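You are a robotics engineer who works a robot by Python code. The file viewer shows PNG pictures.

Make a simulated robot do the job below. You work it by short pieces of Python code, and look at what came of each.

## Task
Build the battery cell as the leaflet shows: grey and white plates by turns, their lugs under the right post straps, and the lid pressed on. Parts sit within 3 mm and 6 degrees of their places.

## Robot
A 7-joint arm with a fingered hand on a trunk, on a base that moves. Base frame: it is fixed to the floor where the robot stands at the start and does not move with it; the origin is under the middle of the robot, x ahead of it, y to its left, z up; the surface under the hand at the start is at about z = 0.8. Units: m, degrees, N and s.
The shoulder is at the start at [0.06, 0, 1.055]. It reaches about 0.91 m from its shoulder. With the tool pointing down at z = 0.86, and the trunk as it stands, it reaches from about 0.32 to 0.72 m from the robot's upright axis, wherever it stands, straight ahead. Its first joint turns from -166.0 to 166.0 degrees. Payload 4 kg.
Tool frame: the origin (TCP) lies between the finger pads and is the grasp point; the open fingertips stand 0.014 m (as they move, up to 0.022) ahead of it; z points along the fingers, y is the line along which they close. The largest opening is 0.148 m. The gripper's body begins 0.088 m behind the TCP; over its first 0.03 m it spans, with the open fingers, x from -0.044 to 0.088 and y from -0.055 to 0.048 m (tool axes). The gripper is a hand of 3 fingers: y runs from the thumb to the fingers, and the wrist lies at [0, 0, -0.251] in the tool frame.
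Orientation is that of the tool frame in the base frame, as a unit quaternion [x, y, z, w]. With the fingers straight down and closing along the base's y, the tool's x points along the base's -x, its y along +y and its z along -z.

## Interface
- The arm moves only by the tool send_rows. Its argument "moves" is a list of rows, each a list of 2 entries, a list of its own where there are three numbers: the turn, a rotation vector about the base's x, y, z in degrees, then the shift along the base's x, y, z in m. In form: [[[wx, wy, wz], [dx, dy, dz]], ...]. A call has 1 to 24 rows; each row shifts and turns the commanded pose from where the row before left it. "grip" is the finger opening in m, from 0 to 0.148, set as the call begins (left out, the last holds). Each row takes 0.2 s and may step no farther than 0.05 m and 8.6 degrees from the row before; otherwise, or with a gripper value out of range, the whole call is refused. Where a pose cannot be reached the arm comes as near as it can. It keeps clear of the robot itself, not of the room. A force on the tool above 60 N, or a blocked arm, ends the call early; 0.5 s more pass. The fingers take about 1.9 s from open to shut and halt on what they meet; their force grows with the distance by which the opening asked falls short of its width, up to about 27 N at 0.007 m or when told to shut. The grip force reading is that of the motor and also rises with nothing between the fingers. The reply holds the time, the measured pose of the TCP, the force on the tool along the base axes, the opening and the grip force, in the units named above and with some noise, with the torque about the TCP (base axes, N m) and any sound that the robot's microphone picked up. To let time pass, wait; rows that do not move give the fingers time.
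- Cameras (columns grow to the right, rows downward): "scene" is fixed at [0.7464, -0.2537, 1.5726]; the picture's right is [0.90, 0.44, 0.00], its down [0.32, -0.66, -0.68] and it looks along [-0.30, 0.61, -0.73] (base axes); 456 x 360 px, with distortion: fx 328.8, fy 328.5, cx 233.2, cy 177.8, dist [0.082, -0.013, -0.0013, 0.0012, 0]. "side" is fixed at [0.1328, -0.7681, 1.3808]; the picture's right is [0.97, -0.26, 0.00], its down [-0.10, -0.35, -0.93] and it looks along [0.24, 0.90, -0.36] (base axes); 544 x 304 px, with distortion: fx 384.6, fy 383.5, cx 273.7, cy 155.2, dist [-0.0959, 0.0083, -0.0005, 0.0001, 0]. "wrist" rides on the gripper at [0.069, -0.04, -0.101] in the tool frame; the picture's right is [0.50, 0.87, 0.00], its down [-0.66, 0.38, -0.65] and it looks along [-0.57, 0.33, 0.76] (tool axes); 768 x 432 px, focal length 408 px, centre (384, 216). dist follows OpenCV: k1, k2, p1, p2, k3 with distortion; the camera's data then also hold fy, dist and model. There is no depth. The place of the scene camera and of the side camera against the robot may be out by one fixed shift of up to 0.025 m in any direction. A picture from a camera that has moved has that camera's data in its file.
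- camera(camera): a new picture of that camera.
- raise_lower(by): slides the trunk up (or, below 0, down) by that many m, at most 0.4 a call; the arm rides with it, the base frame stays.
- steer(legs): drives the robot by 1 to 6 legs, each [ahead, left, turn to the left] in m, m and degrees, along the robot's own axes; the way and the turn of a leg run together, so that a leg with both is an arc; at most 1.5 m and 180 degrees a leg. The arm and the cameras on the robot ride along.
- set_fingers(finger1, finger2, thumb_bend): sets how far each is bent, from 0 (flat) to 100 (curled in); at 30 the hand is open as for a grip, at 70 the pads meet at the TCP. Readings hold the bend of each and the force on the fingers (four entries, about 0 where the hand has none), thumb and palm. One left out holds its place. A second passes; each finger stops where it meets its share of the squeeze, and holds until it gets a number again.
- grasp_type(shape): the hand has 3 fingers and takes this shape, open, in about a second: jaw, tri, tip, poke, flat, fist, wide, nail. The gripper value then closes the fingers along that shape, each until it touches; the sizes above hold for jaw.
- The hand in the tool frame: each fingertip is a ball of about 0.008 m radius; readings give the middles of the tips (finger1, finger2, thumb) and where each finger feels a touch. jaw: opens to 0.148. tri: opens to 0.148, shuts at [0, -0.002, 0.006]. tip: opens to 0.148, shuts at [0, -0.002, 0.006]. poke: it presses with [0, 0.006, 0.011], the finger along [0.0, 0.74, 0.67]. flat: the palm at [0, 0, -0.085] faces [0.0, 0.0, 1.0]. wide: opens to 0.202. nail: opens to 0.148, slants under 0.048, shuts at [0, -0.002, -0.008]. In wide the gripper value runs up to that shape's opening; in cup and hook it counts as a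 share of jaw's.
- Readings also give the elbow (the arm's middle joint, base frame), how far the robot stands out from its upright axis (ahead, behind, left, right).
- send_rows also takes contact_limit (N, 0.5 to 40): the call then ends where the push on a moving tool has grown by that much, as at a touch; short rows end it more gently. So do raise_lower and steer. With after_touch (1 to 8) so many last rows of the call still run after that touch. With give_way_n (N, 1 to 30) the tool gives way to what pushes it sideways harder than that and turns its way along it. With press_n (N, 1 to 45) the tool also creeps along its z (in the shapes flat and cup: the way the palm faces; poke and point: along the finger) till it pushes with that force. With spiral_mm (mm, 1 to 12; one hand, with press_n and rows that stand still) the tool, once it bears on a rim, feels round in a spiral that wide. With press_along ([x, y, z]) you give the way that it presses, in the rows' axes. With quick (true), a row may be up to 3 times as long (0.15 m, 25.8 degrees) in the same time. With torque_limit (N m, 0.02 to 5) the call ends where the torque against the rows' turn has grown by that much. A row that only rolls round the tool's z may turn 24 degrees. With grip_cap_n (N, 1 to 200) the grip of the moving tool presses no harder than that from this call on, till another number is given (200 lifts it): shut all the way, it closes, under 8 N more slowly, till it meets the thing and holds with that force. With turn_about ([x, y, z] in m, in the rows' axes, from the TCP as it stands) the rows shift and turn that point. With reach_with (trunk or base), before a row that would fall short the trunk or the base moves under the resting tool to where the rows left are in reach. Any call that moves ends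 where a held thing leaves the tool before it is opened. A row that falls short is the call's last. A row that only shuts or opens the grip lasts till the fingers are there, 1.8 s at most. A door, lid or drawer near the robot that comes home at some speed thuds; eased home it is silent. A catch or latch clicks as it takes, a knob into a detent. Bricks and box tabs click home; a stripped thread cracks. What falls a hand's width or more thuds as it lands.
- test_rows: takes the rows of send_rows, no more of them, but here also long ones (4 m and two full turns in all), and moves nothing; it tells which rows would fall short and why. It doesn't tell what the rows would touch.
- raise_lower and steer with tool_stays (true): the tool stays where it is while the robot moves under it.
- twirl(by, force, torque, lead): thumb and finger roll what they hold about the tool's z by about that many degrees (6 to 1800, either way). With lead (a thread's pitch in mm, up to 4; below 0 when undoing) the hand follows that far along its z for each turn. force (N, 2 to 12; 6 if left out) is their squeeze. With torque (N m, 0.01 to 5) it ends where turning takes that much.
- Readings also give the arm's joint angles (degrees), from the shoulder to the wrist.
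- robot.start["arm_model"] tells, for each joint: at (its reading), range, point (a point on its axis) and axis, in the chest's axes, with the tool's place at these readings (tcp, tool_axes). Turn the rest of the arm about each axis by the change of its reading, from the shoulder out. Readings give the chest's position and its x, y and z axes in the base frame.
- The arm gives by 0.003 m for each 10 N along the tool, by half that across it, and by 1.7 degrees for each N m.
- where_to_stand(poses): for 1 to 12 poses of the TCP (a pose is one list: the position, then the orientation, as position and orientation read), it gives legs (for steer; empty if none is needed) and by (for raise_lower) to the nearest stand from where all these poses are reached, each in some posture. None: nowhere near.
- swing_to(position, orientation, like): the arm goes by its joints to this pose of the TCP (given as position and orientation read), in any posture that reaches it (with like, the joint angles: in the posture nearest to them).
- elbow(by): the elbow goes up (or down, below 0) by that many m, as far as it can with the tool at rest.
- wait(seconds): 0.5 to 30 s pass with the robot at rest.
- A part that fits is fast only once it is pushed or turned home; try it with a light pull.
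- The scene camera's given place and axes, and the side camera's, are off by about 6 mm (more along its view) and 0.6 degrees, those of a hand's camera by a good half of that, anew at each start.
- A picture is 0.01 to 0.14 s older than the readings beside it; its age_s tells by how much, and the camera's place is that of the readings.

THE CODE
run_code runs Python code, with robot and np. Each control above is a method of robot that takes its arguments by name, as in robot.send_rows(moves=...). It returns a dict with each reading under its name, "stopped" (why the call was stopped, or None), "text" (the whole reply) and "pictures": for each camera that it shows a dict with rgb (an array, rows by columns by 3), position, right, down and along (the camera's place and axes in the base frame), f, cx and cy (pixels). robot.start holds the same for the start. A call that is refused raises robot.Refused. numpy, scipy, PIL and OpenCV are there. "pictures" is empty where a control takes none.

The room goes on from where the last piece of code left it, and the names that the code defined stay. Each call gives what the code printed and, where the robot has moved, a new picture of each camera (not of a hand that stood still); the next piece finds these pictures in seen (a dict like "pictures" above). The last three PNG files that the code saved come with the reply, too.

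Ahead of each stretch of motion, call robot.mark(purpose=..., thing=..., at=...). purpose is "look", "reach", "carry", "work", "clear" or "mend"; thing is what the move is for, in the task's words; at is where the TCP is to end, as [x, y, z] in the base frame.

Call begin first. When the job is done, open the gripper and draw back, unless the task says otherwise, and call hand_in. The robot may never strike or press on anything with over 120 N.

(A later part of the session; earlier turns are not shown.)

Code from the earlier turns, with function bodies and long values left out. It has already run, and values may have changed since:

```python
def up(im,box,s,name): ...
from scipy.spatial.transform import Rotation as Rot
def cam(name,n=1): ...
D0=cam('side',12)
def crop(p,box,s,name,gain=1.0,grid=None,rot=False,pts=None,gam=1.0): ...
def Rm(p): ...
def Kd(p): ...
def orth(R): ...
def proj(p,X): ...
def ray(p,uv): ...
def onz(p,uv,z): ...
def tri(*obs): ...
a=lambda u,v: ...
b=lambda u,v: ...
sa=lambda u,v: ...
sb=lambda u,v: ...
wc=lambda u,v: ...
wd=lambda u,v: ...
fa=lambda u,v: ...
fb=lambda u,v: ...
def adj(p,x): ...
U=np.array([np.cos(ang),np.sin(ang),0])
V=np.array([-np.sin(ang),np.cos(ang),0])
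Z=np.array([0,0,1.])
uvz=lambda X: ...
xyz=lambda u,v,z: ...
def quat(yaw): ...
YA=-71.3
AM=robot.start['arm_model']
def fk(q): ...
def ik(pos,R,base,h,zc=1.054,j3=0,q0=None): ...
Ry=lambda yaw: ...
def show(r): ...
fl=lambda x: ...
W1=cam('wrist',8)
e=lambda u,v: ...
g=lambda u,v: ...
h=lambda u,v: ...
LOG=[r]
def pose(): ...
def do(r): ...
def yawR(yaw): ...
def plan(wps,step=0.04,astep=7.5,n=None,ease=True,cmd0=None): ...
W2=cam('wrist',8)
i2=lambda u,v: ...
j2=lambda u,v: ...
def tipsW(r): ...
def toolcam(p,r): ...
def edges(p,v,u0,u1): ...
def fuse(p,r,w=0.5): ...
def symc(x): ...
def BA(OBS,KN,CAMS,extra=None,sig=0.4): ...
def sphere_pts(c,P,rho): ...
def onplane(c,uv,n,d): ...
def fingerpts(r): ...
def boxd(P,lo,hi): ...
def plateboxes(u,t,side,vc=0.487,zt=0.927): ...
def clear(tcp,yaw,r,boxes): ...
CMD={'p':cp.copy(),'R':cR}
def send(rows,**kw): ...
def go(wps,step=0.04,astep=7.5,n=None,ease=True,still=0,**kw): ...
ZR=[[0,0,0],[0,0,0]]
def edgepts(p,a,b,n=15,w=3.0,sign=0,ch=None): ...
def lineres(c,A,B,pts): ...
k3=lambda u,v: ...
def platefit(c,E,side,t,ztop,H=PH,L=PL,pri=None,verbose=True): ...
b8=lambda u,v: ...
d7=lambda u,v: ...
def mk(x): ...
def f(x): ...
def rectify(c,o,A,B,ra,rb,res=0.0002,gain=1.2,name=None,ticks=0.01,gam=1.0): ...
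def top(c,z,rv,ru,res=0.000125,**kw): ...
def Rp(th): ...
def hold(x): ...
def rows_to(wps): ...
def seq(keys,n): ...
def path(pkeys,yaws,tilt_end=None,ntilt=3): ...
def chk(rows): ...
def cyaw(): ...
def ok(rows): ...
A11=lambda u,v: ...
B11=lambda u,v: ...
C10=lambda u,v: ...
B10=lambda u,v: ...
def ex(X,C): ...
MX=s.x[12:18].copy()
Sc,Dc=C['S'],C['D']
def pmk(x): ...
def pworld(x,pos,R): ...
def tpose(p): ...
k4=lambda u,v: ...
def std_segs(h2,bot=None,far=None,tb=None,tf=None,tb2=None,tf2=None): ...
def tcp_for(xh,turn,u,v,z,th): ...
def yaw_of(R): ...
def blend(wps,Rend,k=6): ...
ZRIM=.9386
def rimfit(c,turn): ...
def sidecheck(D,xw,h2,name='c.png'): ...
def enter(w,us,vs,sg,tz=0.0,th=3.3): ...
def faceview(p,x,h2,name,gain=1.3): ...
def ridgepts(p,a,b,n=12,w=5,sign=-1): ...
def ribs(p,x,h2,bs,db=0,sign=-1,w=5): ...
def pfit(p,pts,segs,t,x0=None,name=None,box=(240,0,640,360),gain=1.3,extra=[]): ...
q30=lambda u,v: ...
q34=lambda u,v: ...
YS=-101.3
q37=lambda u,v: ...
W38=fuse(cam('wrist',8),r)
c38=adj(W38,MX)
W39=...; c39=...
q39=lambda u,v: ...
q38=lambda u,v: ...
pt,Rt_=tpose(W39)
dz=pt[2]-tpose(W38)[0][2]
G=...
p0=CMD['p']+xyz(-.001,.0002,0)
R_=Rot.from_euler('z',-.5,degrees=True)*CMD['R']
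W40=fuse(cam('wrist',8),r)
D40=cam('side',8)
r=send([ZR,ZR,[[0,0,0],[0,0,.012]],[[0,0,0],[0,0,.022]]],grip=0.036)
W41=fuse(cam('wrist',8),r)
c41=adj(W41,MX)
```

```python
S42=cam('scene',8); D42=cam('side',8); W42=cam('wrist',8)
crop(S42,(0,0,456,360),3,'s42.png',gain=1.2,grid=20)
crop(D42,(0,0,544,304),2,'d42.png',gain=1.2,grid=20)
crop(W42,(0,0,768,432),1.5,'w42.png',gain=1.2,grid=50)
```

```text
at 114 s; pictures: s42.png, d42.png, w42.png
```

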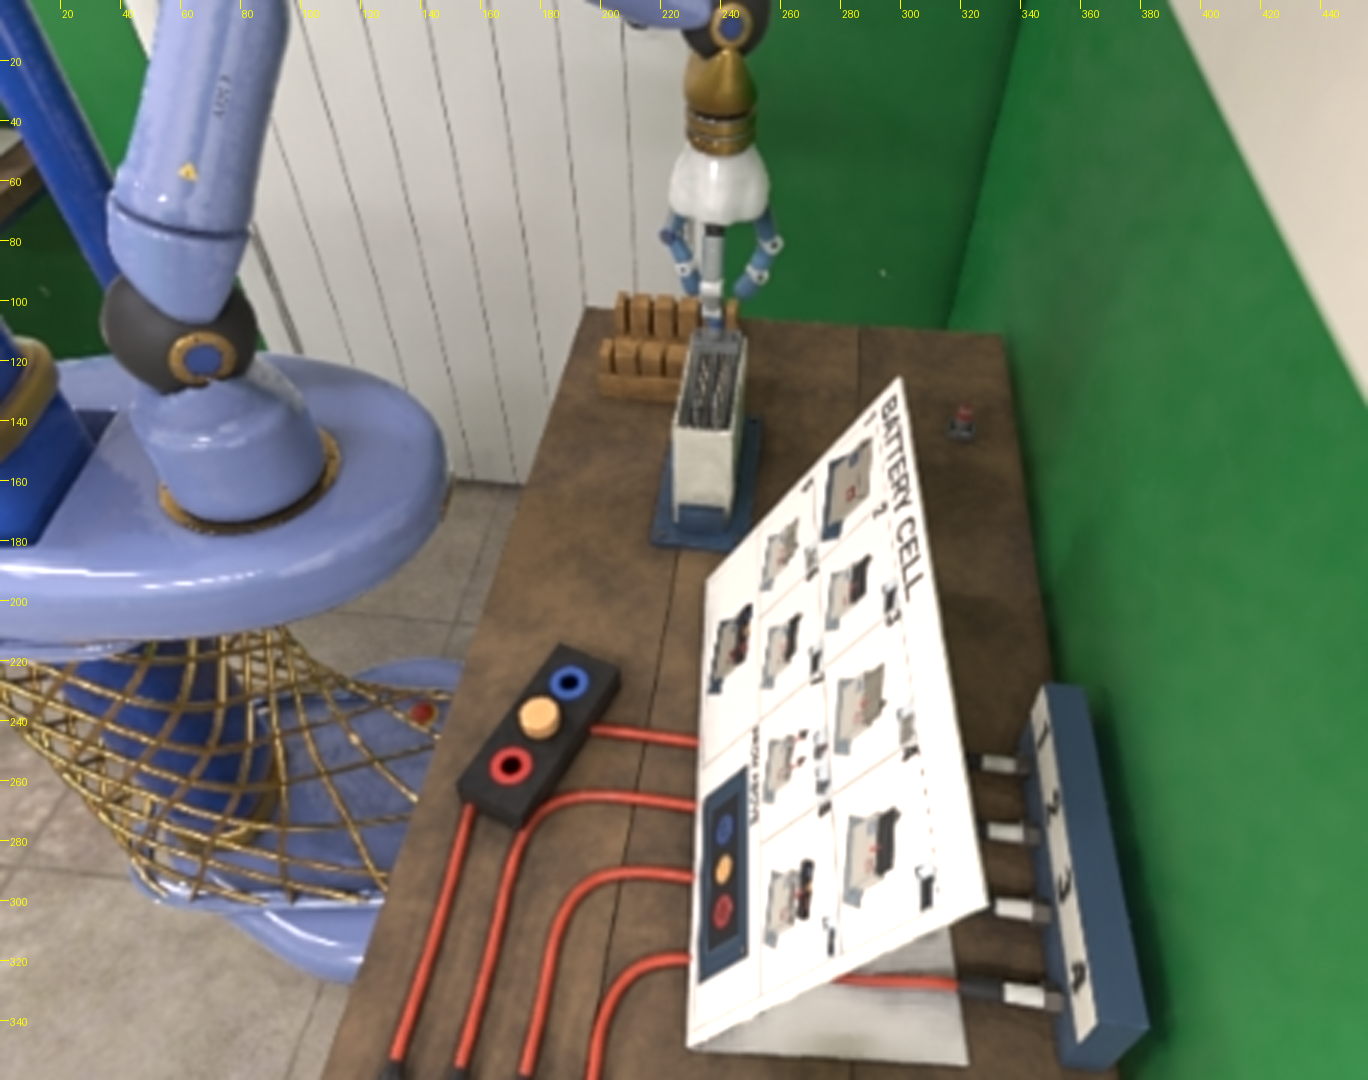

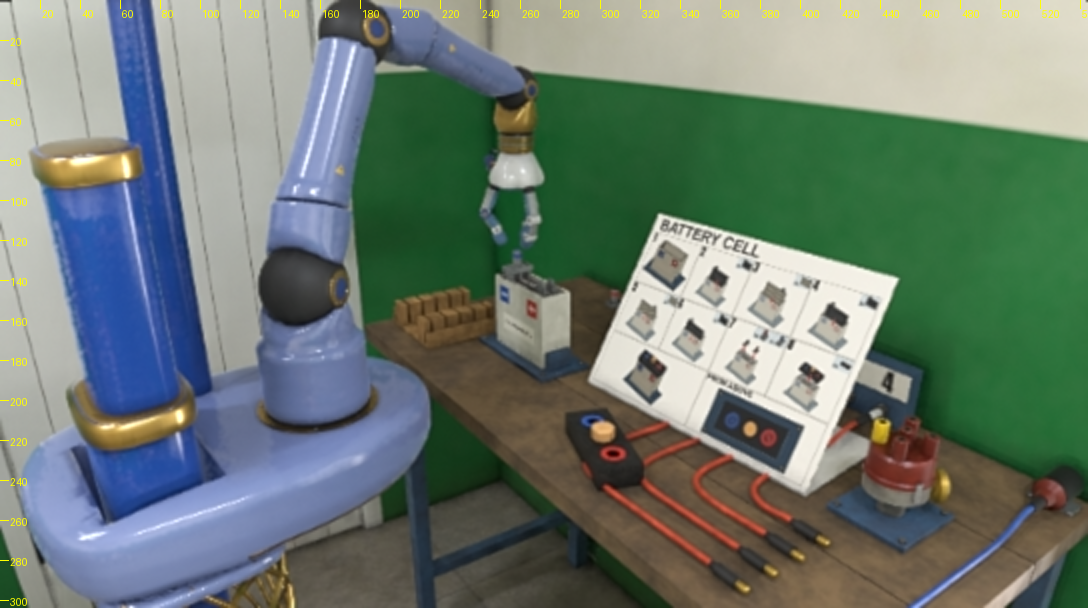

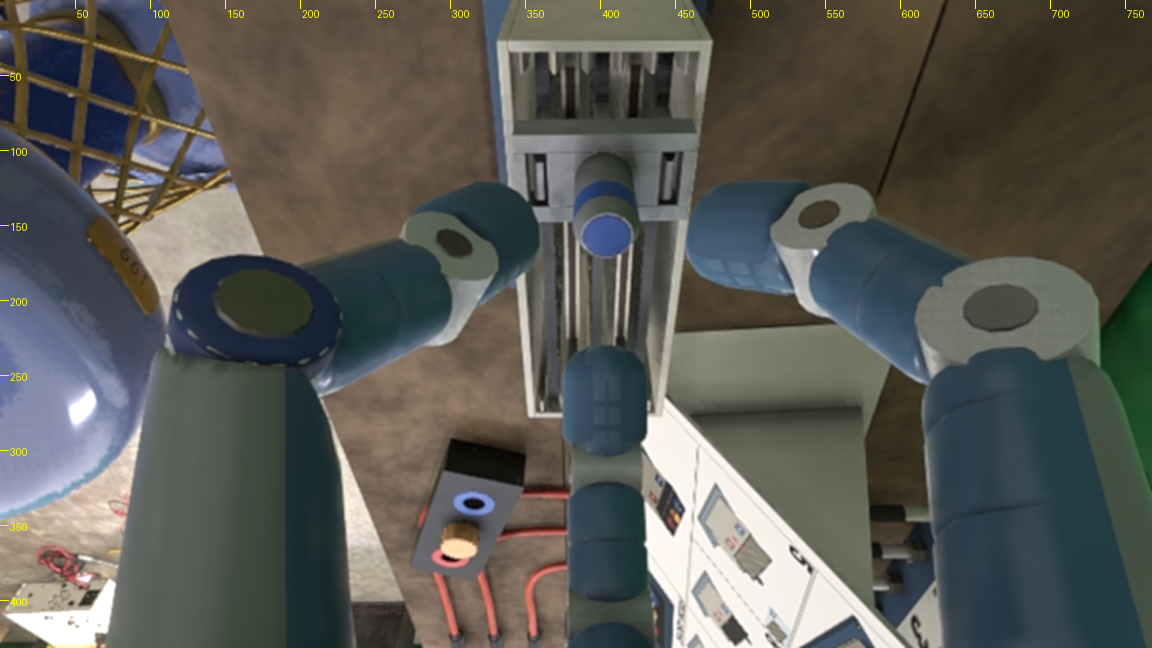

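```python
print(robot.start['text'] if 'text' in robot.start else robot.start.keys())
for r_ in LOG[:60:6]:
    print(r_.get('stands out'), r_.get('robot x, y, heading'))
crop(S42,(0,100,200,360),4,'s42.png',gain=1.3,grid=20)
crop(D42,(100,130,320,304),5,'d42.png',gain=1.5,grid=10,gam=.8)
crop(D0,(0,100,320,304),4,'d0.png',gain=1.5,grid=10,gam=.8)
```

```text
time: 0.0
position: [0.3535, 0.0452, 1.0966]
orientation: [0.001, 1.0, 0.0, 0.0]
ft_force: [-0.5, -0.3, -0.2]
moment: [0.0, 0.02, 0.03]
finger_gap: 0.1478
grasp_force: 0.1
shape: jaw
bend: [30.0, 30.0, 30.0]
finger forces: [0.1, 0.0, 0.0, 0.0, 0.0, 0.0]
fingertips: [[0.0715, 0.0408, 0.006], [-0.0714, 0.0409, 0.0063], [0.0002, -0.0814, 0.0062]]
joint angles: [1.9, -10.6, 9.2, 115.0, 1.7, 75.5, -83.3]
elbow: [0.0332, 0.0075, 1.392]
trunk travel left (down, up): [-0.49, 0.1]
robot x, y, heading: [-0.0002, 0.002, -0.0]
stands out: [0.436, 0.285, 0.335, 0.261]
chest position: [-0.0008, 0.0003, 1.0542]
chest axes: [[1.0, 0.0, 0.0], [0.0, 1.0, -0.0001], [0.0, 0.0001, 1.0]]
[0.436, 0.339, 0.334, 0.308] [0.0194, 0.1569, 25.6]
[0.573, 0.339, 0.352, 0.308] [0.0194, 0.1567, 25.5]
[0.459, 0.339, 0.41, 0.308] [0.0194, 0.1567, 25.5]
[0.571, 0.339, 0.335, 0.308] [0.0194, 0.1567, 25.5]
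[0.556, 0.339, 0.335, 0.308] [0.0194, 0.1567, 25.5]
[0.482, 0.339, 0.391, 0.308] [0.0194, 0.1567, 25.5]
[0.516, 0.339, 0.396, 0.308] [0.0194, 0.1567, 25.5]
[0.536, 0.339, 0.335, 0.308] [0.0194, 0.1567, 25.5]
[0.571, 0.339, 0.335, 0.308] [0.0194, 0.1567, 25.5]
at 114 s; pictures: s42.png, d42.png, d0.png
```

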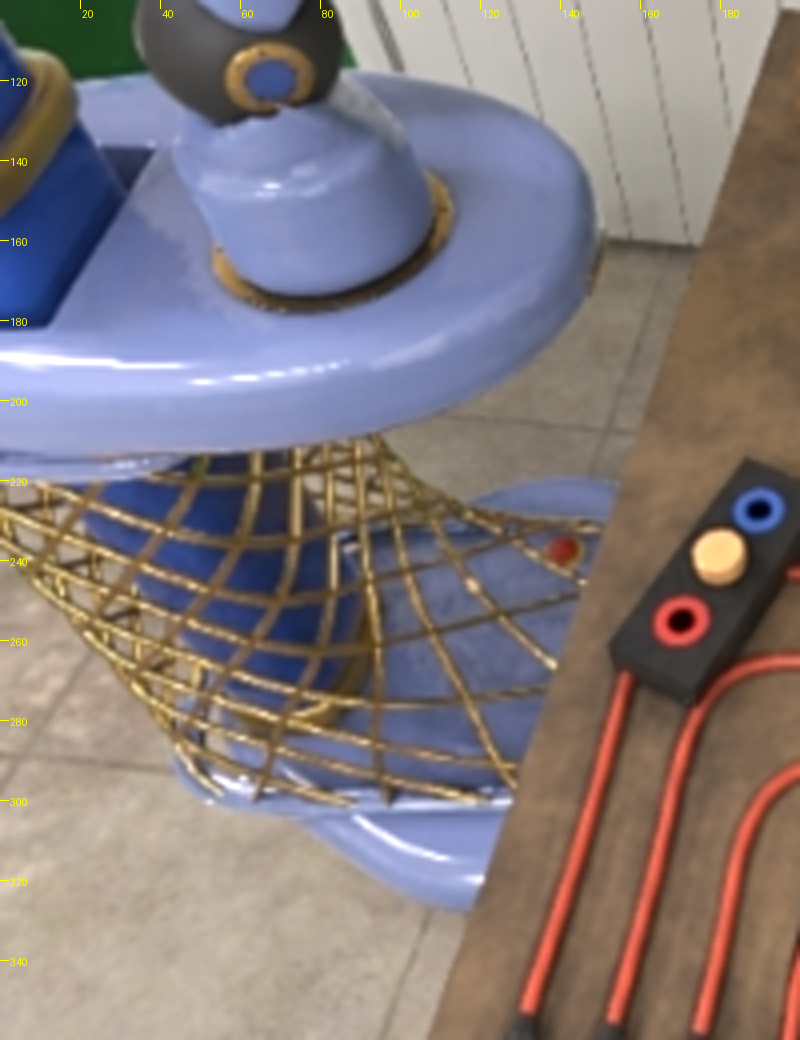

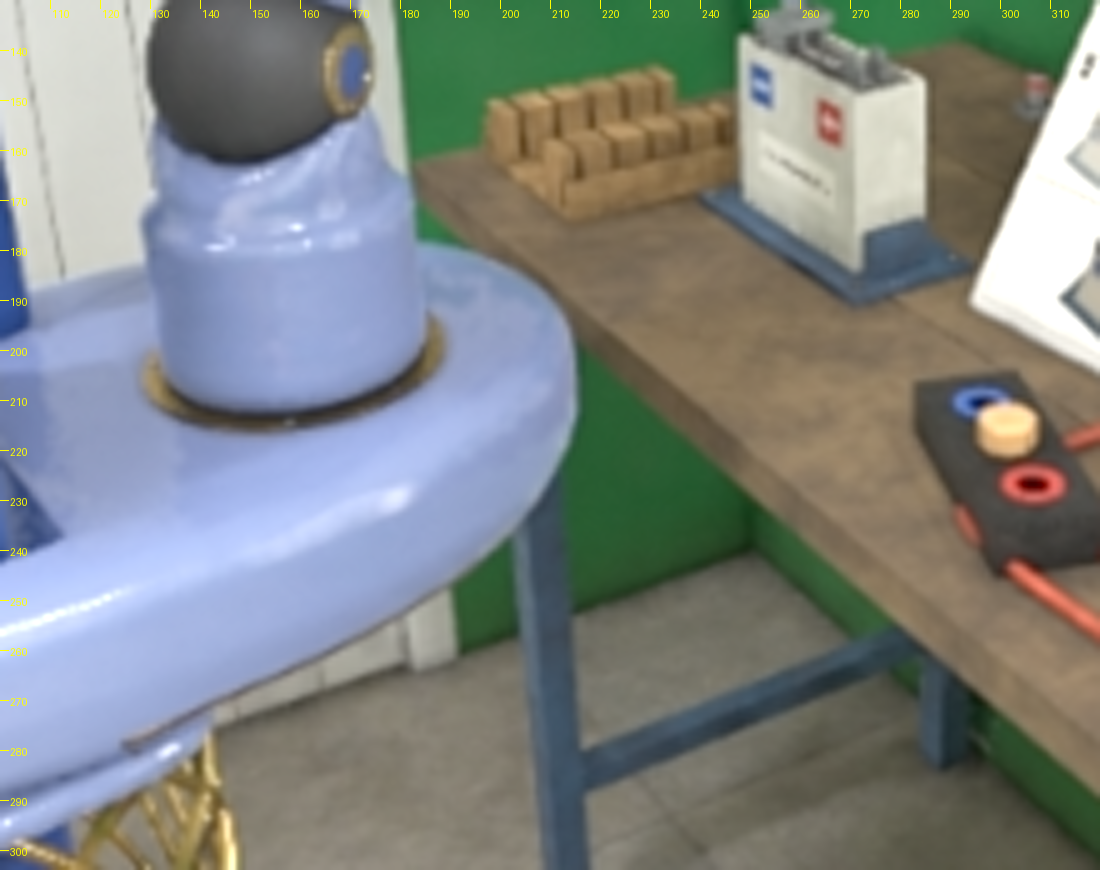

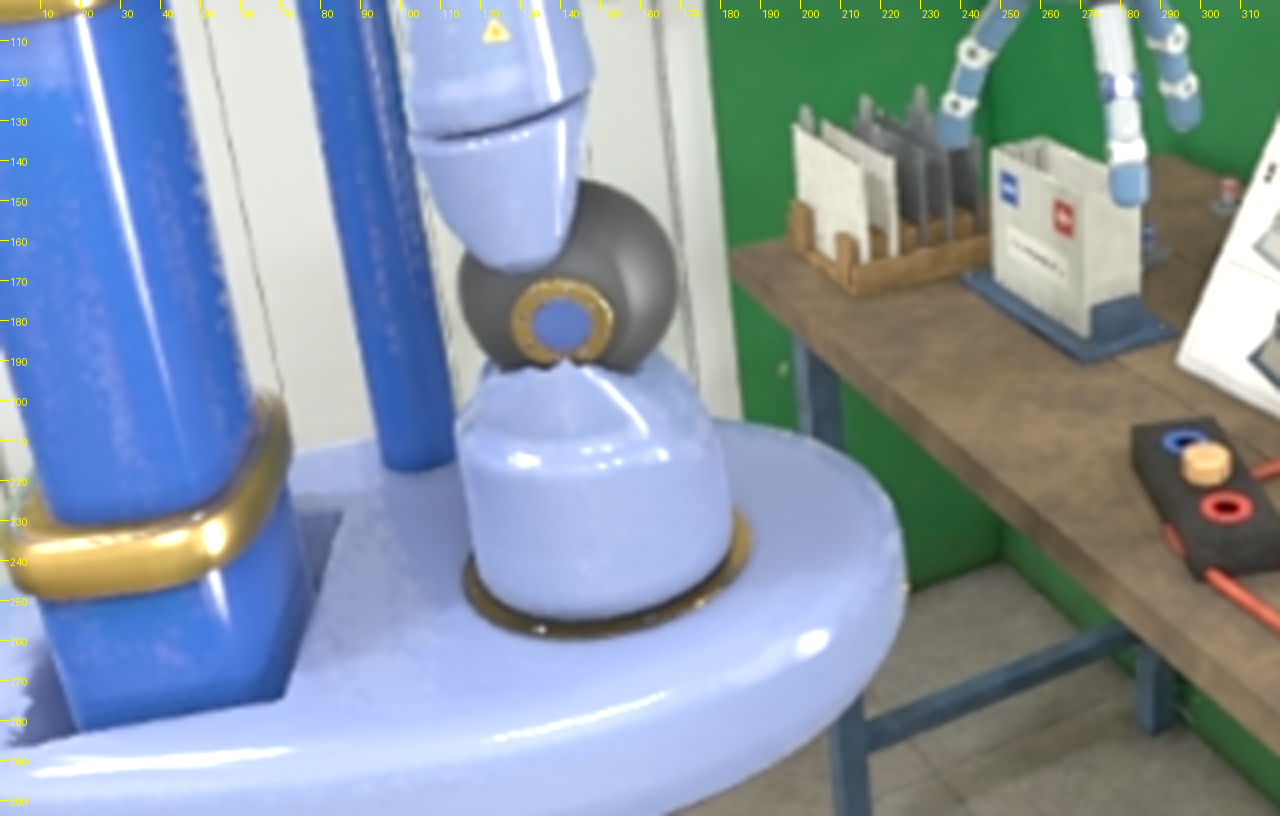

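```python
for nm,q in dict(backfoot_near=(288,283.7),backfoot_l=(284,280.5),backfoot_r=(293.5,281),corner=(250.5,240.5),wall2=(320,298),leftwall=(192,260.5)).items():
    print(nm,uvz(onz(Dc,q,0)).round(3))
# front leg : rays
for nm,q in dict(legL=(207.5,300),legM=(210.5,300),legR=(217.5,300),legL2=(202.3,238),legR2=(213,235)).items():
    v_=uvz(ray(Dc,q)); o_=uvz(Dc['position'])
    print(nm,[ (o_+v_*(vv-o_[1])/v_[1]).round(3) for vv in (.49,.52,.55)])
# pods in the scene picture
bp=np.array([.0194,.1567,0]); Rb_=Rot.from_euler('z',25.5,degrees=True).as_matrix()
for nm,q in dict(podL=(143,219.5),podL2=(153,220.5),podR=(113,327),podR2=(120,326),body_r=(100,303),body_rb=(44,292)).items():
    print(nm,[(Rb_.T@(onz(Sc,q,z_)-bp)).round(3) for z_ in (.1,.2,.3)])
print(uvz(onz(Sc,(333,112),.801)),uvz(onz(Sc,(350,226),.801)),uvz(onz(Sc,(372,358),.801)))
for W_,nm in ((W41,'a'),(W2,'b'),(W1,'c')):
    crop(W_,(0,0,768,432),1.3,'w%s.png'%nm,gain=1.2,grid=50)
```

```text
backfoot_near [0.861 0.54  0.   ]
backfoot_l [0.858 0.574 0.   ]
backfoot_r [0.898 0.542 0.   ]
corner [0.904 1.005 0.   ]
wall2 [0.931 0.359 0.   ]
leftwall [0.512 1.012 0.   ]
legL [array([0.379, 0.49 , 0.164]), array([0.391, 0.52 , 0.135]), array([0.403, 0.55 , 0.107])]
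legM [array([0.394, 0.49 , 0.157]), array([0.406, 0.52 , 0.128]), array([0.418, 0.55 , 0.099])]
legR [array([0.427, 0.49 , 0.14 ]), array([0.44 , 0.52 , 0.111]), array([0.453, 0.55 , 0.082])]
legL2 [array([0.38 , 0.49 , 0.492]), array([0.392, 0.52 , 0.471]), array([0.404, 0.55 , 0.45 ])]
legR2 [array([0.428, 0.49 , 0.489]), array([0.442, 0.52 , 0.468]), array([0.455, 0.55 , 0.447])]
podL [array([0.01 , 0.338, 0.1  ]), array([0.043, 0.267, 0.2  ]), array([0.076, 0.196, 0.3  ])]
podL2 [array([0.065, 0.331, 0.1  ]), array([0.094, 0.261, 0.2  ]), array([0.123, 0.191, 0.3  ])]
podR [array([-0.01 , -0.206,  0.1  ]), array([ 0.024, -0.24 ,  0.2  ]), array([ 0.058, -0.273,  0.3  ])]
podR2 [array([ 0.018, -0.203,  0.1  ]), array([ 0.05 , -0.237,  0.2  ]), array([ 0.082, -0.27 ,  0.3  ])]
body_r [array([-0.092, -0.106,  0.1  ]), array([-0.052, -0.146,  0.2  ]), array([-0.013, -0.187,  0.3  ])]
body_rb [array([-0.351, -0.051,  0.1  ]), array([-0.293, -0.095,  0.2  ]), array([-0.236, -0.139,  0.3  ])]
[0.893  0.5824 0.801 ] [0.8953 0.0605 0.801 ] [ 0.8964 -0.2628  0.801 ]
at 114 s; pictures: wa.png, wb.png, wc.png
```

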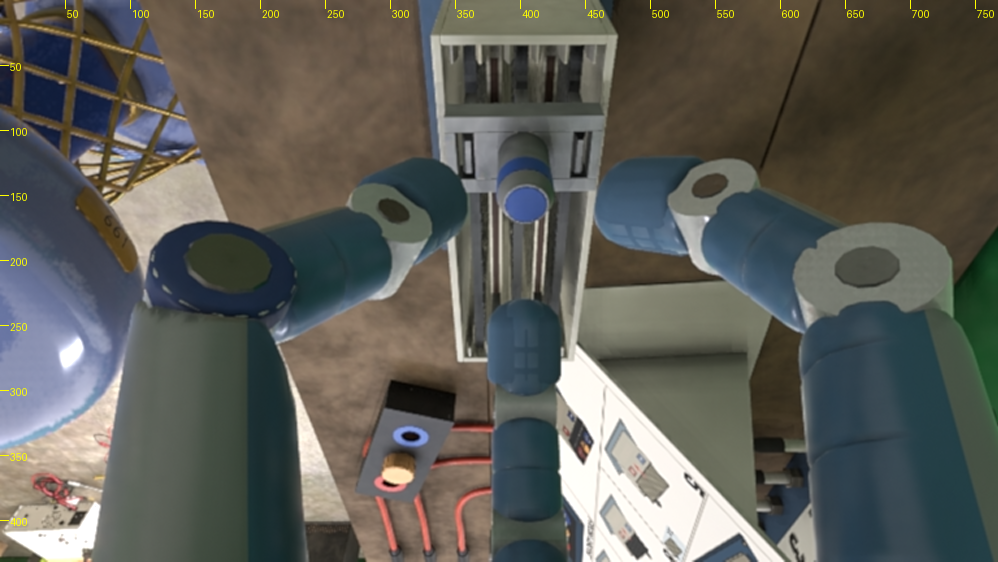

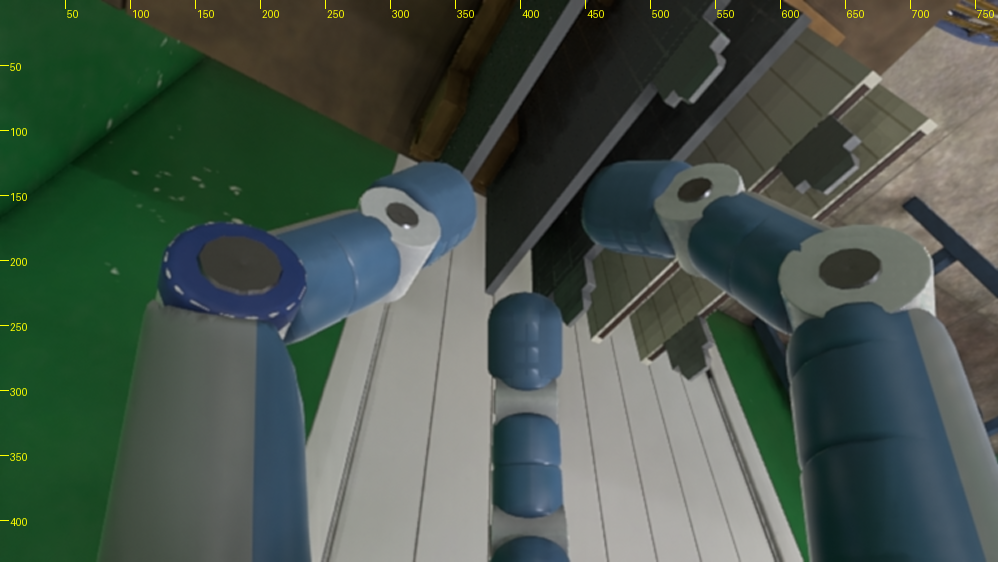

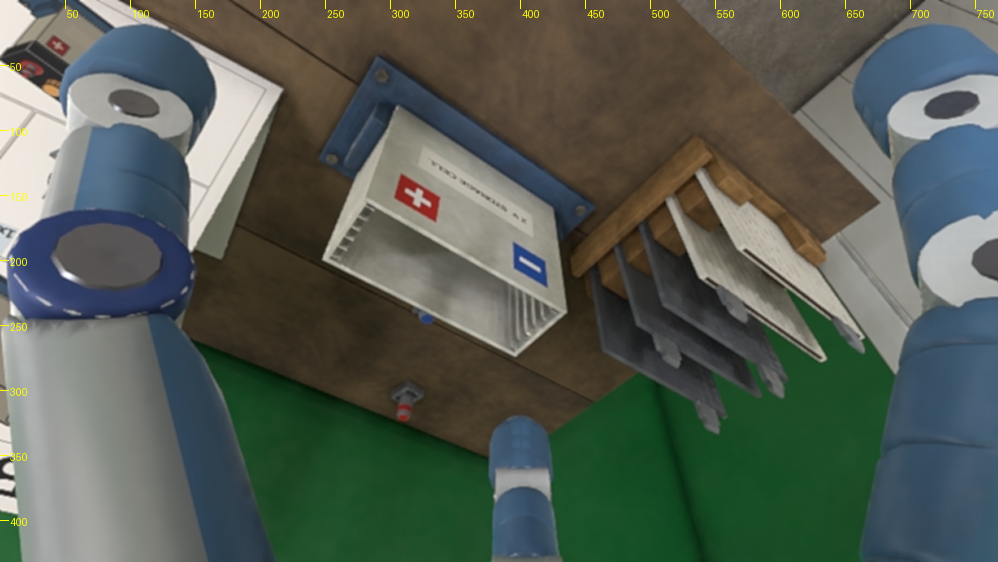

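```python
c2=adj(W2,MX) if 'given' in W2 else W2
for q in [(700,152),(765,215),(725,195),(585,248),(603,300),(765,325)]:
    print(q,[uvz(onz(c2,q,z_)).round(2) for z_ in (0,.2,.5)])
print([uvz(onz(Sc,(10,57),z_)).round(2) for z_ in (.3,.6,.8)])
def tiltR(yaw,t,az=0):
    # lean the tool's z toward azimuth az (deg from U) by t degrees
    d=np.cos(np.radians(az))*U+np.sin(np.radians(az))*V
    return Rot.from_rotvec(np.cross(-Z,d)*np.radians(t))*yawR(yaw)
print(uvz(tiltR(YA,10).as_matrix()[:,2]),uvz(tiltR(YA,10).as_matrix()[:,1]))
for bu,bv in ((.08,.28),(.085,.29),(.085,.32)):
    b_=xyz(bu,bv,0)
    for t_ in (8,10,12,14):
        print(bu,bv,t_,ik(xyz(.8337,.390,.832),tiltR(YA-8.7,t_,0).as_matrix(),b_,25.5),ik(xyz(.8337,.390,.87),tiltR(YA-8.7,t_,0).as_matrix(),b_,25.5))
print(robot.where_to_stand(poses=[fl(xyz(.8337,.390,.832))+fl(tiltR(YA-8.7,0).as_quat())])['text'])
print(robot.where_to_stand(poses=[fl(xyz(.8337,.390,.832))+fl(tiltR(YA-8.7,10).as_quat())])['text'])
print(AM)
```

```text
(700, 152) [array([-0.6,  0.5,  0. ]), array([-0.39,  0.49,  0.2 ]), array([-0.06,  0.47,  0.5 ])]
(765, 215) [array([-1.04,  0.54,  0.  ]), array([-0.75,  0.52,  0.2 ]), array([-0.3 ,  0.49,  0.5 ])]
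(725, 195) [array([-0.84,  0.56,  0.  ]), array([-0.58,  0.54,  0.2 ]), array([-0.19,  0.5 ,  0.5 ])]
(585, 248) [array([-0.63,  0.98,  0.  ]), array([-0.41,  0.88,  0.2 ]), array([-0.08,  0.73,  0.5 ])]
(603, 300) [array([-0.95,  1.16,  0.  ]), array([-0.67,  1.03,  0.2 ]), array([-0.25,  0.82,  0.5 ])]
(765, 325) [array([-1.73,  0.9 ,  0.  ]), array([-1.31,  0.82,  0.2 ]), array([-0.67,  0.68,  0.5 ])]
[array([-1.27,  1.66,  0.3 ]), array([-0.82,  1.15,  0.6 ]), array([-0.51,  0.8 ,  0.8 ])]
[ 0.1736 -0.     -0.9848] [0.9848 0.     0.1736]
0.08 0.28 8 (array([-2., 82., -0., 13., -1., 78., 18.]), np.float64(2.9)) (array([-2., 78., -0., 13., -1., 81., 18.]), np.float64(4.8))
0.08 0.28 10 (array([-2., 75.,  0., 26., -2., 69., 18.]), np.float64(0.0)) (array([-2., 74.,  0., 22., -2., 74., 18.]), np.float64(0.0))
0.08 0.28 12 (array([-2., 71.,  0., 36., -2., 62., 19.]), np.float64(0.0)) (array([-2., 68., -0., 33., -2., 66., 18.]), np.float64(0.0))
0.08 0.28 14 (array([-2., 67., -0., 42., -3., 57., 19.]), np.float64(0.0)) (array([-2., 65.,  0., 40., -3., 61., 19.]), np.float64(0.0))
0.085 0.29 8 (array([-1., 77.,  0., 23., -1., 73., 17.]), np.float64(0.0)) (array([-1., 78.,  0., 14., -1., 81., 17.]), np.float64(0.0))
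0.085 0.29 10 (array([-1., 71., -0., 34., -2., 65., 17.]), np.float64(0.0)) (array([-1., 69.,  0., 31., -2., 70., 17.]), np.float64(0.0))
0.085 0.29 12 (array([-1., 68., -0., 41., -2., 59., 18.]), np.float64(0.0)) (array([-1., 66.,  0., 39., -2., 64., 18.]), np.float64(0.0))
0.085 0.29 14 (array([-2., 65., -0., 46., -2., 55., 18.]), np.float64(0.0)) (array([-2., 63., -0., 45., -2., 59., 18.]), np.float64(0.0))
0.085 0.32 8 (array([ 1., 74., -0., 28., -1., 70., 14.]), np.float64(0.0)) (array([ 1., 72., -0., 25., -1., 75., 14.]), np.float64(0.0))
0.085 0.32 10 (array([ 1., 70.,  0., 37., -1., 63., 15.]), np.float64(0.0)) (array([ 1., 67., -0., 35., -1., 68., 15.]), np.float64(0.0))
0.085 0.32 12 (array([ 1., 67., -0., 43., -1., 58., 15.]), np.float64(0.0)) (array([ 1., 64., -0., 41., -1., 62., 15.]), np.float64(0.0))
0.085 0.32 14 (array([ 1., 64.,  0., 48., -2., 53., 15.]), np.float64(0.0)) (array([ 1., 62.,  0., 47., -2., 57., 15.]), np.float64(0.0))
legs: [[0.3, 0.0, 0.0]]
by: -0.2
legs: [[0.225, 0.075, 0.0]]
by: -0.2
{'at': [1.91, -10.63, 9.16, 114.96, 1.72, 75.55, -83.34], 'range': [[-164.0, 164.0], [-84.0, 118.0], [-147.0, 147.0], [2.0, 147.0], [-164.0, 164.0], [-115.0, 115.0], [-172.0, 172.0]], 'point': [[0.06, -0.0001, -0.1617], [0.06, -0.0001, 0.0002], [0.0414, 0.0005, 0.0994], [0.0336, 0.0066, 0.3377], [0.142, 0.0204, 0.3472], [0.3535, 0.0451, 0.2923], [0.3535, 0.0451, 0.2223]], 'axis': [[0.0, 0.0001, -1.0], [0.0333, 0.9994, 0.0001], [-0.1843, 0.0061, 0.9828], [-0.1234, 0.9919, -0.0293], [0.9618, 0.1123, -0.2497], [-0.116, 0.9932, -0.0001], [-0.0001, -0.0002, -1.0]], 'slides': [False, False, False, False, False, False, False], 'tcp': [0.3535, 0.045, 0.0416], 'tool_axes': [[-1.0, -0.0001, 0.0001], [-0.0001, 1.0, -0.0002], [-0.0001, -0.0002, -1.0]]}
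at 114 s; pictures: scene, wrist, side
```

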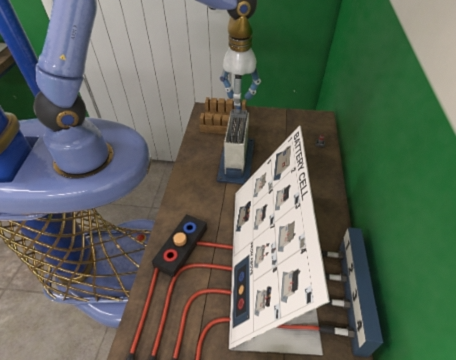

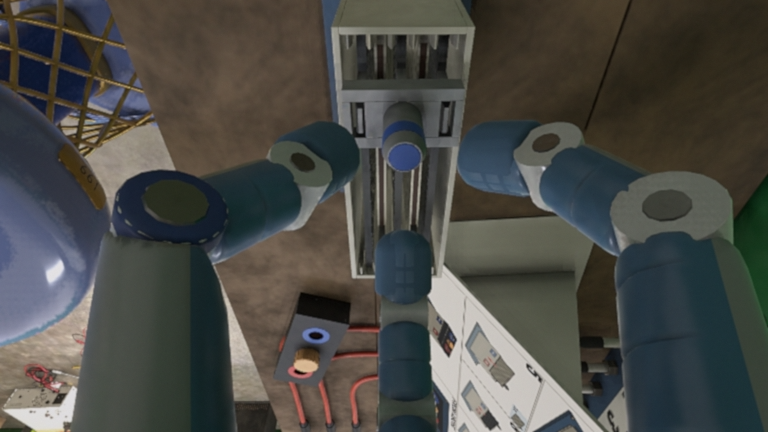

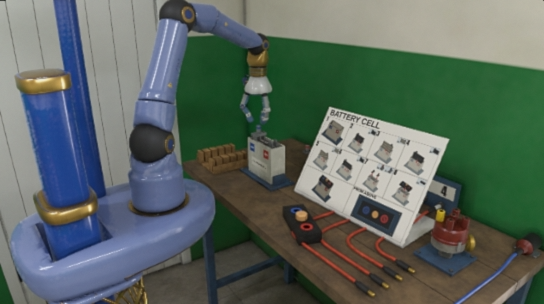

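```python
crop(W2,(660,0,768,70),6,'wa.png',gain=1.2,grid=10)
for q in [(722,12),(735,25),(750,33),(766,36)]:
    print(q,[(Rb_.T@(onz(c2,q,z_)-bp)).round(3) for z_ in (.1,.2,.3)])
cands=[(k,v) for k,v in globals().items() if k.startswith('W') and k[1:].isdigit() and isinstance(v,dict) and 'f32' in v]
# which pictures see the base's front (robot frame x=.28,y=0..0.15,z=.2)?
for k,w_ in cands:
    Pq=bp+np.array([[.28,0,.2],[.26,.17,.2],[.26,-.17,.2]])@Rb_.T
    C_=(Pq-w_['position'])@orth(Rm(w_)).T
    q_=proj(w_,Pq); 
    # hidden by the table?
    hid=[uvz(w_['position']+(p_-w_['position'])*(0.78-w_['position'][2])/(p_[2]-w_['position'][2]))[0]>.357 for p_ in Pq]
    vis=[(0<a_[0]<768 and 0<a_[1]<432 and c_[2]>0 and not h_) for a_,c_,h_ in zip(q_,C_,hid)]
    if any(vis): print(k,vis,q_.round())
```

```text
(722, 12) [array([-0.247,  0.138,  0.1  ]), array([-0.168,  0.146,  0.2  ]), array([-0.088,  0.154,  0.3  ])]
(735, 25) [array([-0.299,  0.145,  0.1  ]), array([-0.214,  0.152,  0.2  ]), array([-0.13 ,  0.159,  0.3  ])]
(750, 33) [array([-0.346,  0.143,  0.1  ]), array([-0.257,  0.15 ,  0.2  ]), array([-0.168,  0.157,  0.3  ])]
(766, 36) [array([-0.387,  0.132,  0.1  ]), array([-0.293,  0.141,  0.2  ]), array([-0.2  ,  0.149,  0.3  ])]
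at 114 s; pictures: wa.png
```

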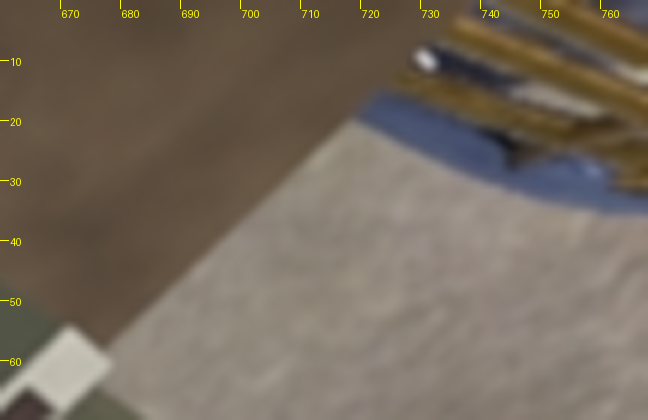

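```python
def slerp_path(pkeys,Rend,n,r0=0,r1=None):
    """pchip through (row, uvz) keys; orientation eased from the present to Rend between rows r0 and r1"""
    from scipy.interpolate import PchipInterpolator
    r1=n if r1 is None else r1
    Pp=PchipInterpolator([0]+[k[0] for k in pkeys],np.array([uvz(CMD['p'])]+[k[1] for k in pkeys]))
    dv_=(Rend*CMD['R'].inv()).as_rotvec(); R0=CMD['R']
    out=[]
    for i in range(1,n+1):
        f=np.clip((i-r0)/(r1-r0),0,1); f=0.5*f+0.5*(3*f*f-2*f**3)
        out.append((xyz(*Pp(i)),Rot.from_rotvec(dv_*f)*R0))
    return out
robot.mark(purpose='reach',thing='red post strap',at=fl(xyz(.8337,.390,.832)))
wps=slerp_path([(1,(.560,.326,1.028)),(2,(.580,.320,1.040)),(3,(.610,.310,1.042)),(4,(.625,.305,1.040))],tiltR(-90,4),4)
rows=rows_to(wps)
if ok(rows):
    r=send(rows)
    b0=np.array(r['robot x, y, heading']); tgt=xyz(.083,.292,0)
    d_=Rot.from_euler('z',-b0[2],degrees=True).apply(tgt-np.array([b0[0],b0[1],0]))
    print(d_)
    r=do(robot.steer(legs=[[float(d_[0]),float(d_[1]),0]]))
    print(r['text']); b1=np.array(r['robot x, y, heading']); print(uvz(np.r_[b1[:2],0]))
    Rz=Rot.from_euler('z',b1[2]-b0[2],degrees=True)
    pe=np.r_[b1[:2],0]+Rz.apply(CMD['p']-np.r_[b0[:2],0]); print('expected',uvz(pe),'read',uvz(np.array(r['position'])))
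    CMD['p']=pe; CMD['R']=Rz*CMD['R']
```

```text
0.0317 3.68 4 every row is in reach
stopped None; time 115.5; position [0.4948, 0.4893, 1.038]; orientation [0.707, 0.706, 0.033, 0.017]; ft_force [1.0, -0.4, 1.1]; moment [0.0, -0.02, 0.0]; finger_gap 0.036; grasp_force 0.0; finger forces [0.0, 0.1, 0.0, 0.0, 0.0, 0.1]; fingertips [[0.0217, 0.0133, 0.0053], [-0.0216, 0.0131, 0.0062], [-0.0005, -0.0259, 0.0057]]; joint angles [-27.5, 27.9, -23.3, 79.2, 10.2, 71.0, 29.4]; robot x, y, heading [0.0194, 0.1567, 25.5]; trunk travel left (down, up) [-0.491, 0.099]; 
uvz [0.6256 0.3048 1.038 ] yaw -90.13 z [ 0.0742 -0.0013 -0.9972]
["joints allow a turn about the tool's z of: [170.0, -220.0]"]
cmd [0.625 0.305 1.04 ] err mm [ 0.6 -0.2 -2. ] deg [-0.07 -0.25 -0.08] bend [61.0, 61.0, 61.0]
[0.032 0.147 0.   ]
stopped None; time 117.0; position [0.4627, 0.6344, 1.0394]; orientation [0.708, 0.705, 0.033, 0.018]; ft_force [-0.1, -0.2, 0.8]; moment [0.03, 0.01, -0.03]; finger_gap 0.036; grasp_force 0.0; finger forces [0.0, 0.0, 0.0, 0.0, 0.0, 0.0]; fingertips [[0.0217, 0.0133, 0.0053], [-0.0216, 0.0131, 0.0062], [-0.0005, -0.0259, 0.0057]]; joint angles [-27.5, 27.9, -23.4, 79.2, 10.1, 71.0, 29.5]; robot x, y, heading [-0.0124, 0.3007, 25.4]; trunk travel left (down, up) [-0.491, 0.099]; 
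uvz [0.6417 0.4526 1.0394] yaw -90.29 z [ 0.0751 -0.0032 -0.9972]
time: 117.0
position: [0.4627, 0.6344, 1.0394]
orientation: [0.708, 0.705, 0.033, 0.018]
ft_force: [-0.1, -0.2, 0.8]
moment: [0.03, 0.01, -0.03]
finger_gap: 0.036
grasp_force: 0.0
shape: jaw
bend: [61.0, 61.0, 61.0]
finger forces: [0.0, 0.0, 0.0, 0.0, 0.0, 0.0]
fingertips: [[0.0217, 0.0133, 0.0053], [-0.0216, 0.0131, 0.0062], [-0.0005, -0.0259, 0.0057]]
joint angles: [-27.5, 27.9, -23.4, 79.2, 10.1, 71.0, 29.5]
elbow: [0.1669, 0.4672, 1.3375]
trunk travel left (down, up): [-0.491, 0.099]
robot x, y, heading: [-0.0124, 0.3007, 25.4]
stands out: [0.629, 0.332, 0.334, 0.313]
chest position: [-0.013, 0.3013, 1.0549]
chest axes: [[0.9047, 0.4261, 0.0], [-0.4261, 0.9047, 0.0005], [0.0002, -0.0004, 1.0]]
[0.0847 0.2888 0.    ]
expected [0.6413 0.4506 1.04  ] read [0.6417 0.4526 1.0394]
at 117 s; pictures: scene, wrist, side
```

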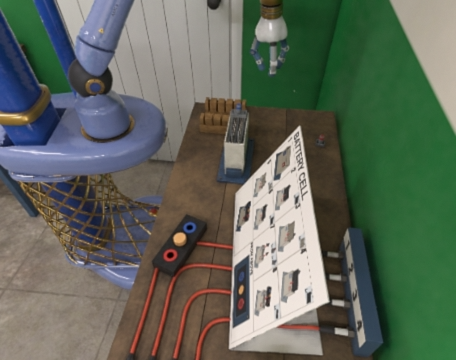

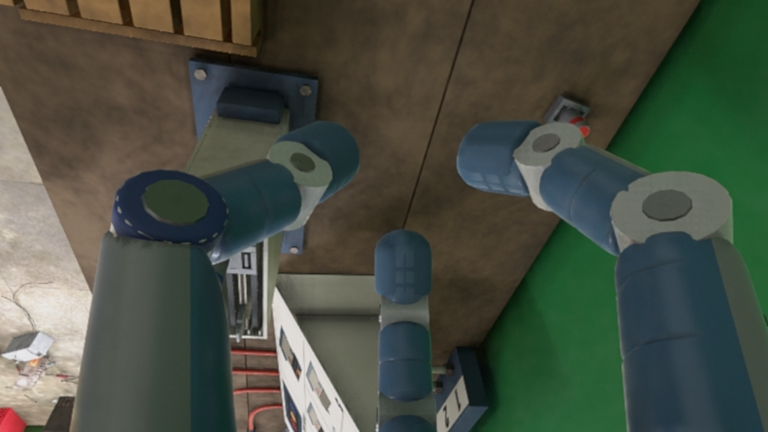

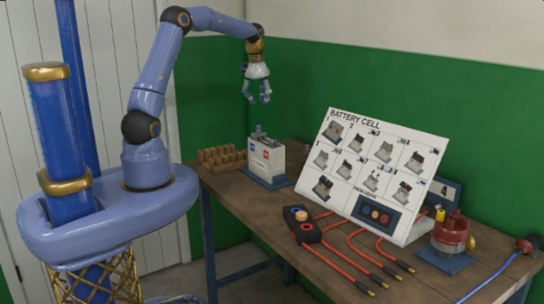

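```python
CMD['p']=xyz(.6415,.4516,1.040)
RG=tiltR(YA-8.7,11)
wps=slerp_path([(1,(.655,.448,1.033)),(3,(.725,.426,.995)),(5,(.790,.404,.945)),(7,(.826,.392,.892)),(8,(.8315,.390,.874)),(9,(.8326,.390,.866))],RG,9,0,6)
rows=rows_to(wps)
ok(rows+[[[0,0,0],[0,0,-.034]]])
print(robot.test_rows(moves=rows+[[[0,0,0],[0,0,-.034]]])['text'])
```

```text
0.0463 2.5 10 every row is in reach
every row is in reach
fingertips at the last pose, as now bent (base frame): [[0.672, 0.662, 0.83], [0.68, 0.618, 0.827], [0.639, 0.634, 0.82]]
at 117 s; pictures: scene, wrist, side
```

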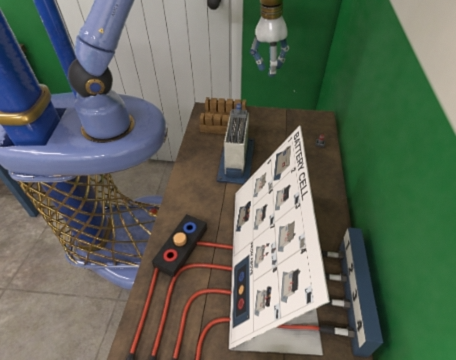

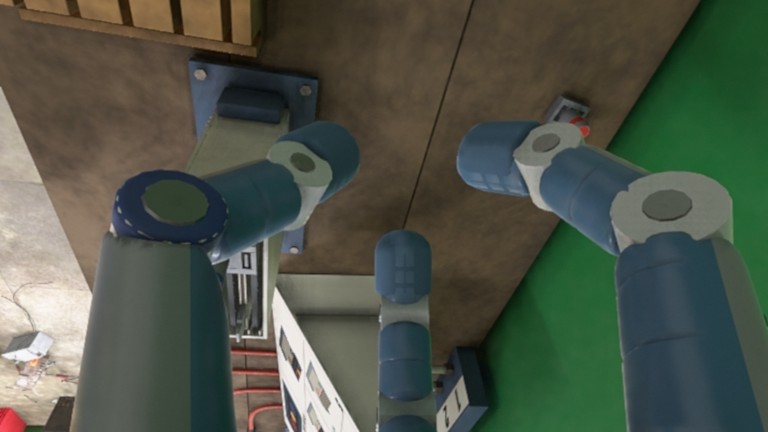

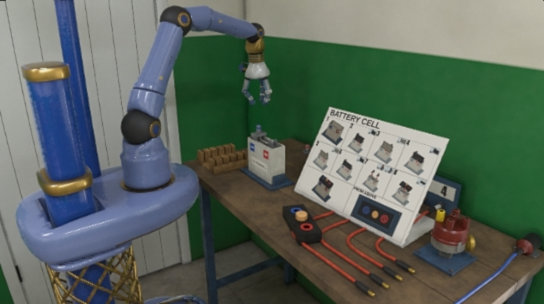

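```python
r=send(rows)
W43=fuse(cam('wrist',8),r); c43=adj(W43,MX)
th=np.linspace(0,2*np.pi,16,endpoint=False)
def circ(u,v,z,rad): return [xyz(u+rad*np.cos(t),v+rad*np.sin(t),z) for t in th]
crop(c43,(300,20,520,220),5,'w43.png',gain=1.4,grid=10,pts=proj(c43,circ(.8337,.390,.841,.008)))
top(c43,.811,(.42,.36),(.865,.80),name='t43.png',res=.0001,gain=1.6)
top(c43,.841,(.42,.36),(.865,.80),name='t43b.png',res=.0001,gain=1.6)
print(r['elbow'],r['chest position'])
```

```text
stopped None; time 119.1; position [0.6628, 0.6375, 0.8637]; orientation [0.641, 0.761, 0.086, 0.049]; ft_force [-0.5, -0.4, -0.4]; moment [0.0, 0.01, -0.01]; finger_gap 0.036; grasp_force 0.2; finger forces [0.0, 0.1, 0.1, 0.0, 0.0, 0.0]; fingertips [[0.0217, 0.0133, 0.0053], [-0.0216, 0.0131, 0.0062], [-0.0005, -0.0259, 0.0057]]; joint angles [-7.0, 67.5, -16.6, 37.4, 15.3, 65.2, 12.3]; robot x, y, heading [-0.0123, 0.3005, 25.4]; trunk travel left (down, up) [-0.491, 0.099]; 
uvz [0.8322 0.3913 0.8637] yaw -80.42 z [ 0.1969  0.0052 -0.9804]
["joints allow a turn about the tool's z of: [170.0, -200.0]"]
cmd [0.8326 0.39   0.866 ] err mm [-0.4  1.3 -2.3] deg [ 0.34 -0.36 -0.18] bend [61.0, 61.0, 61.0]
[0.3175, 0.4918, 1.149] [-0.013, 0.3016, 1.0549]
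at 119 s; pictures: scene, wrist, side, w43.png, t43.png, t43b.png
```

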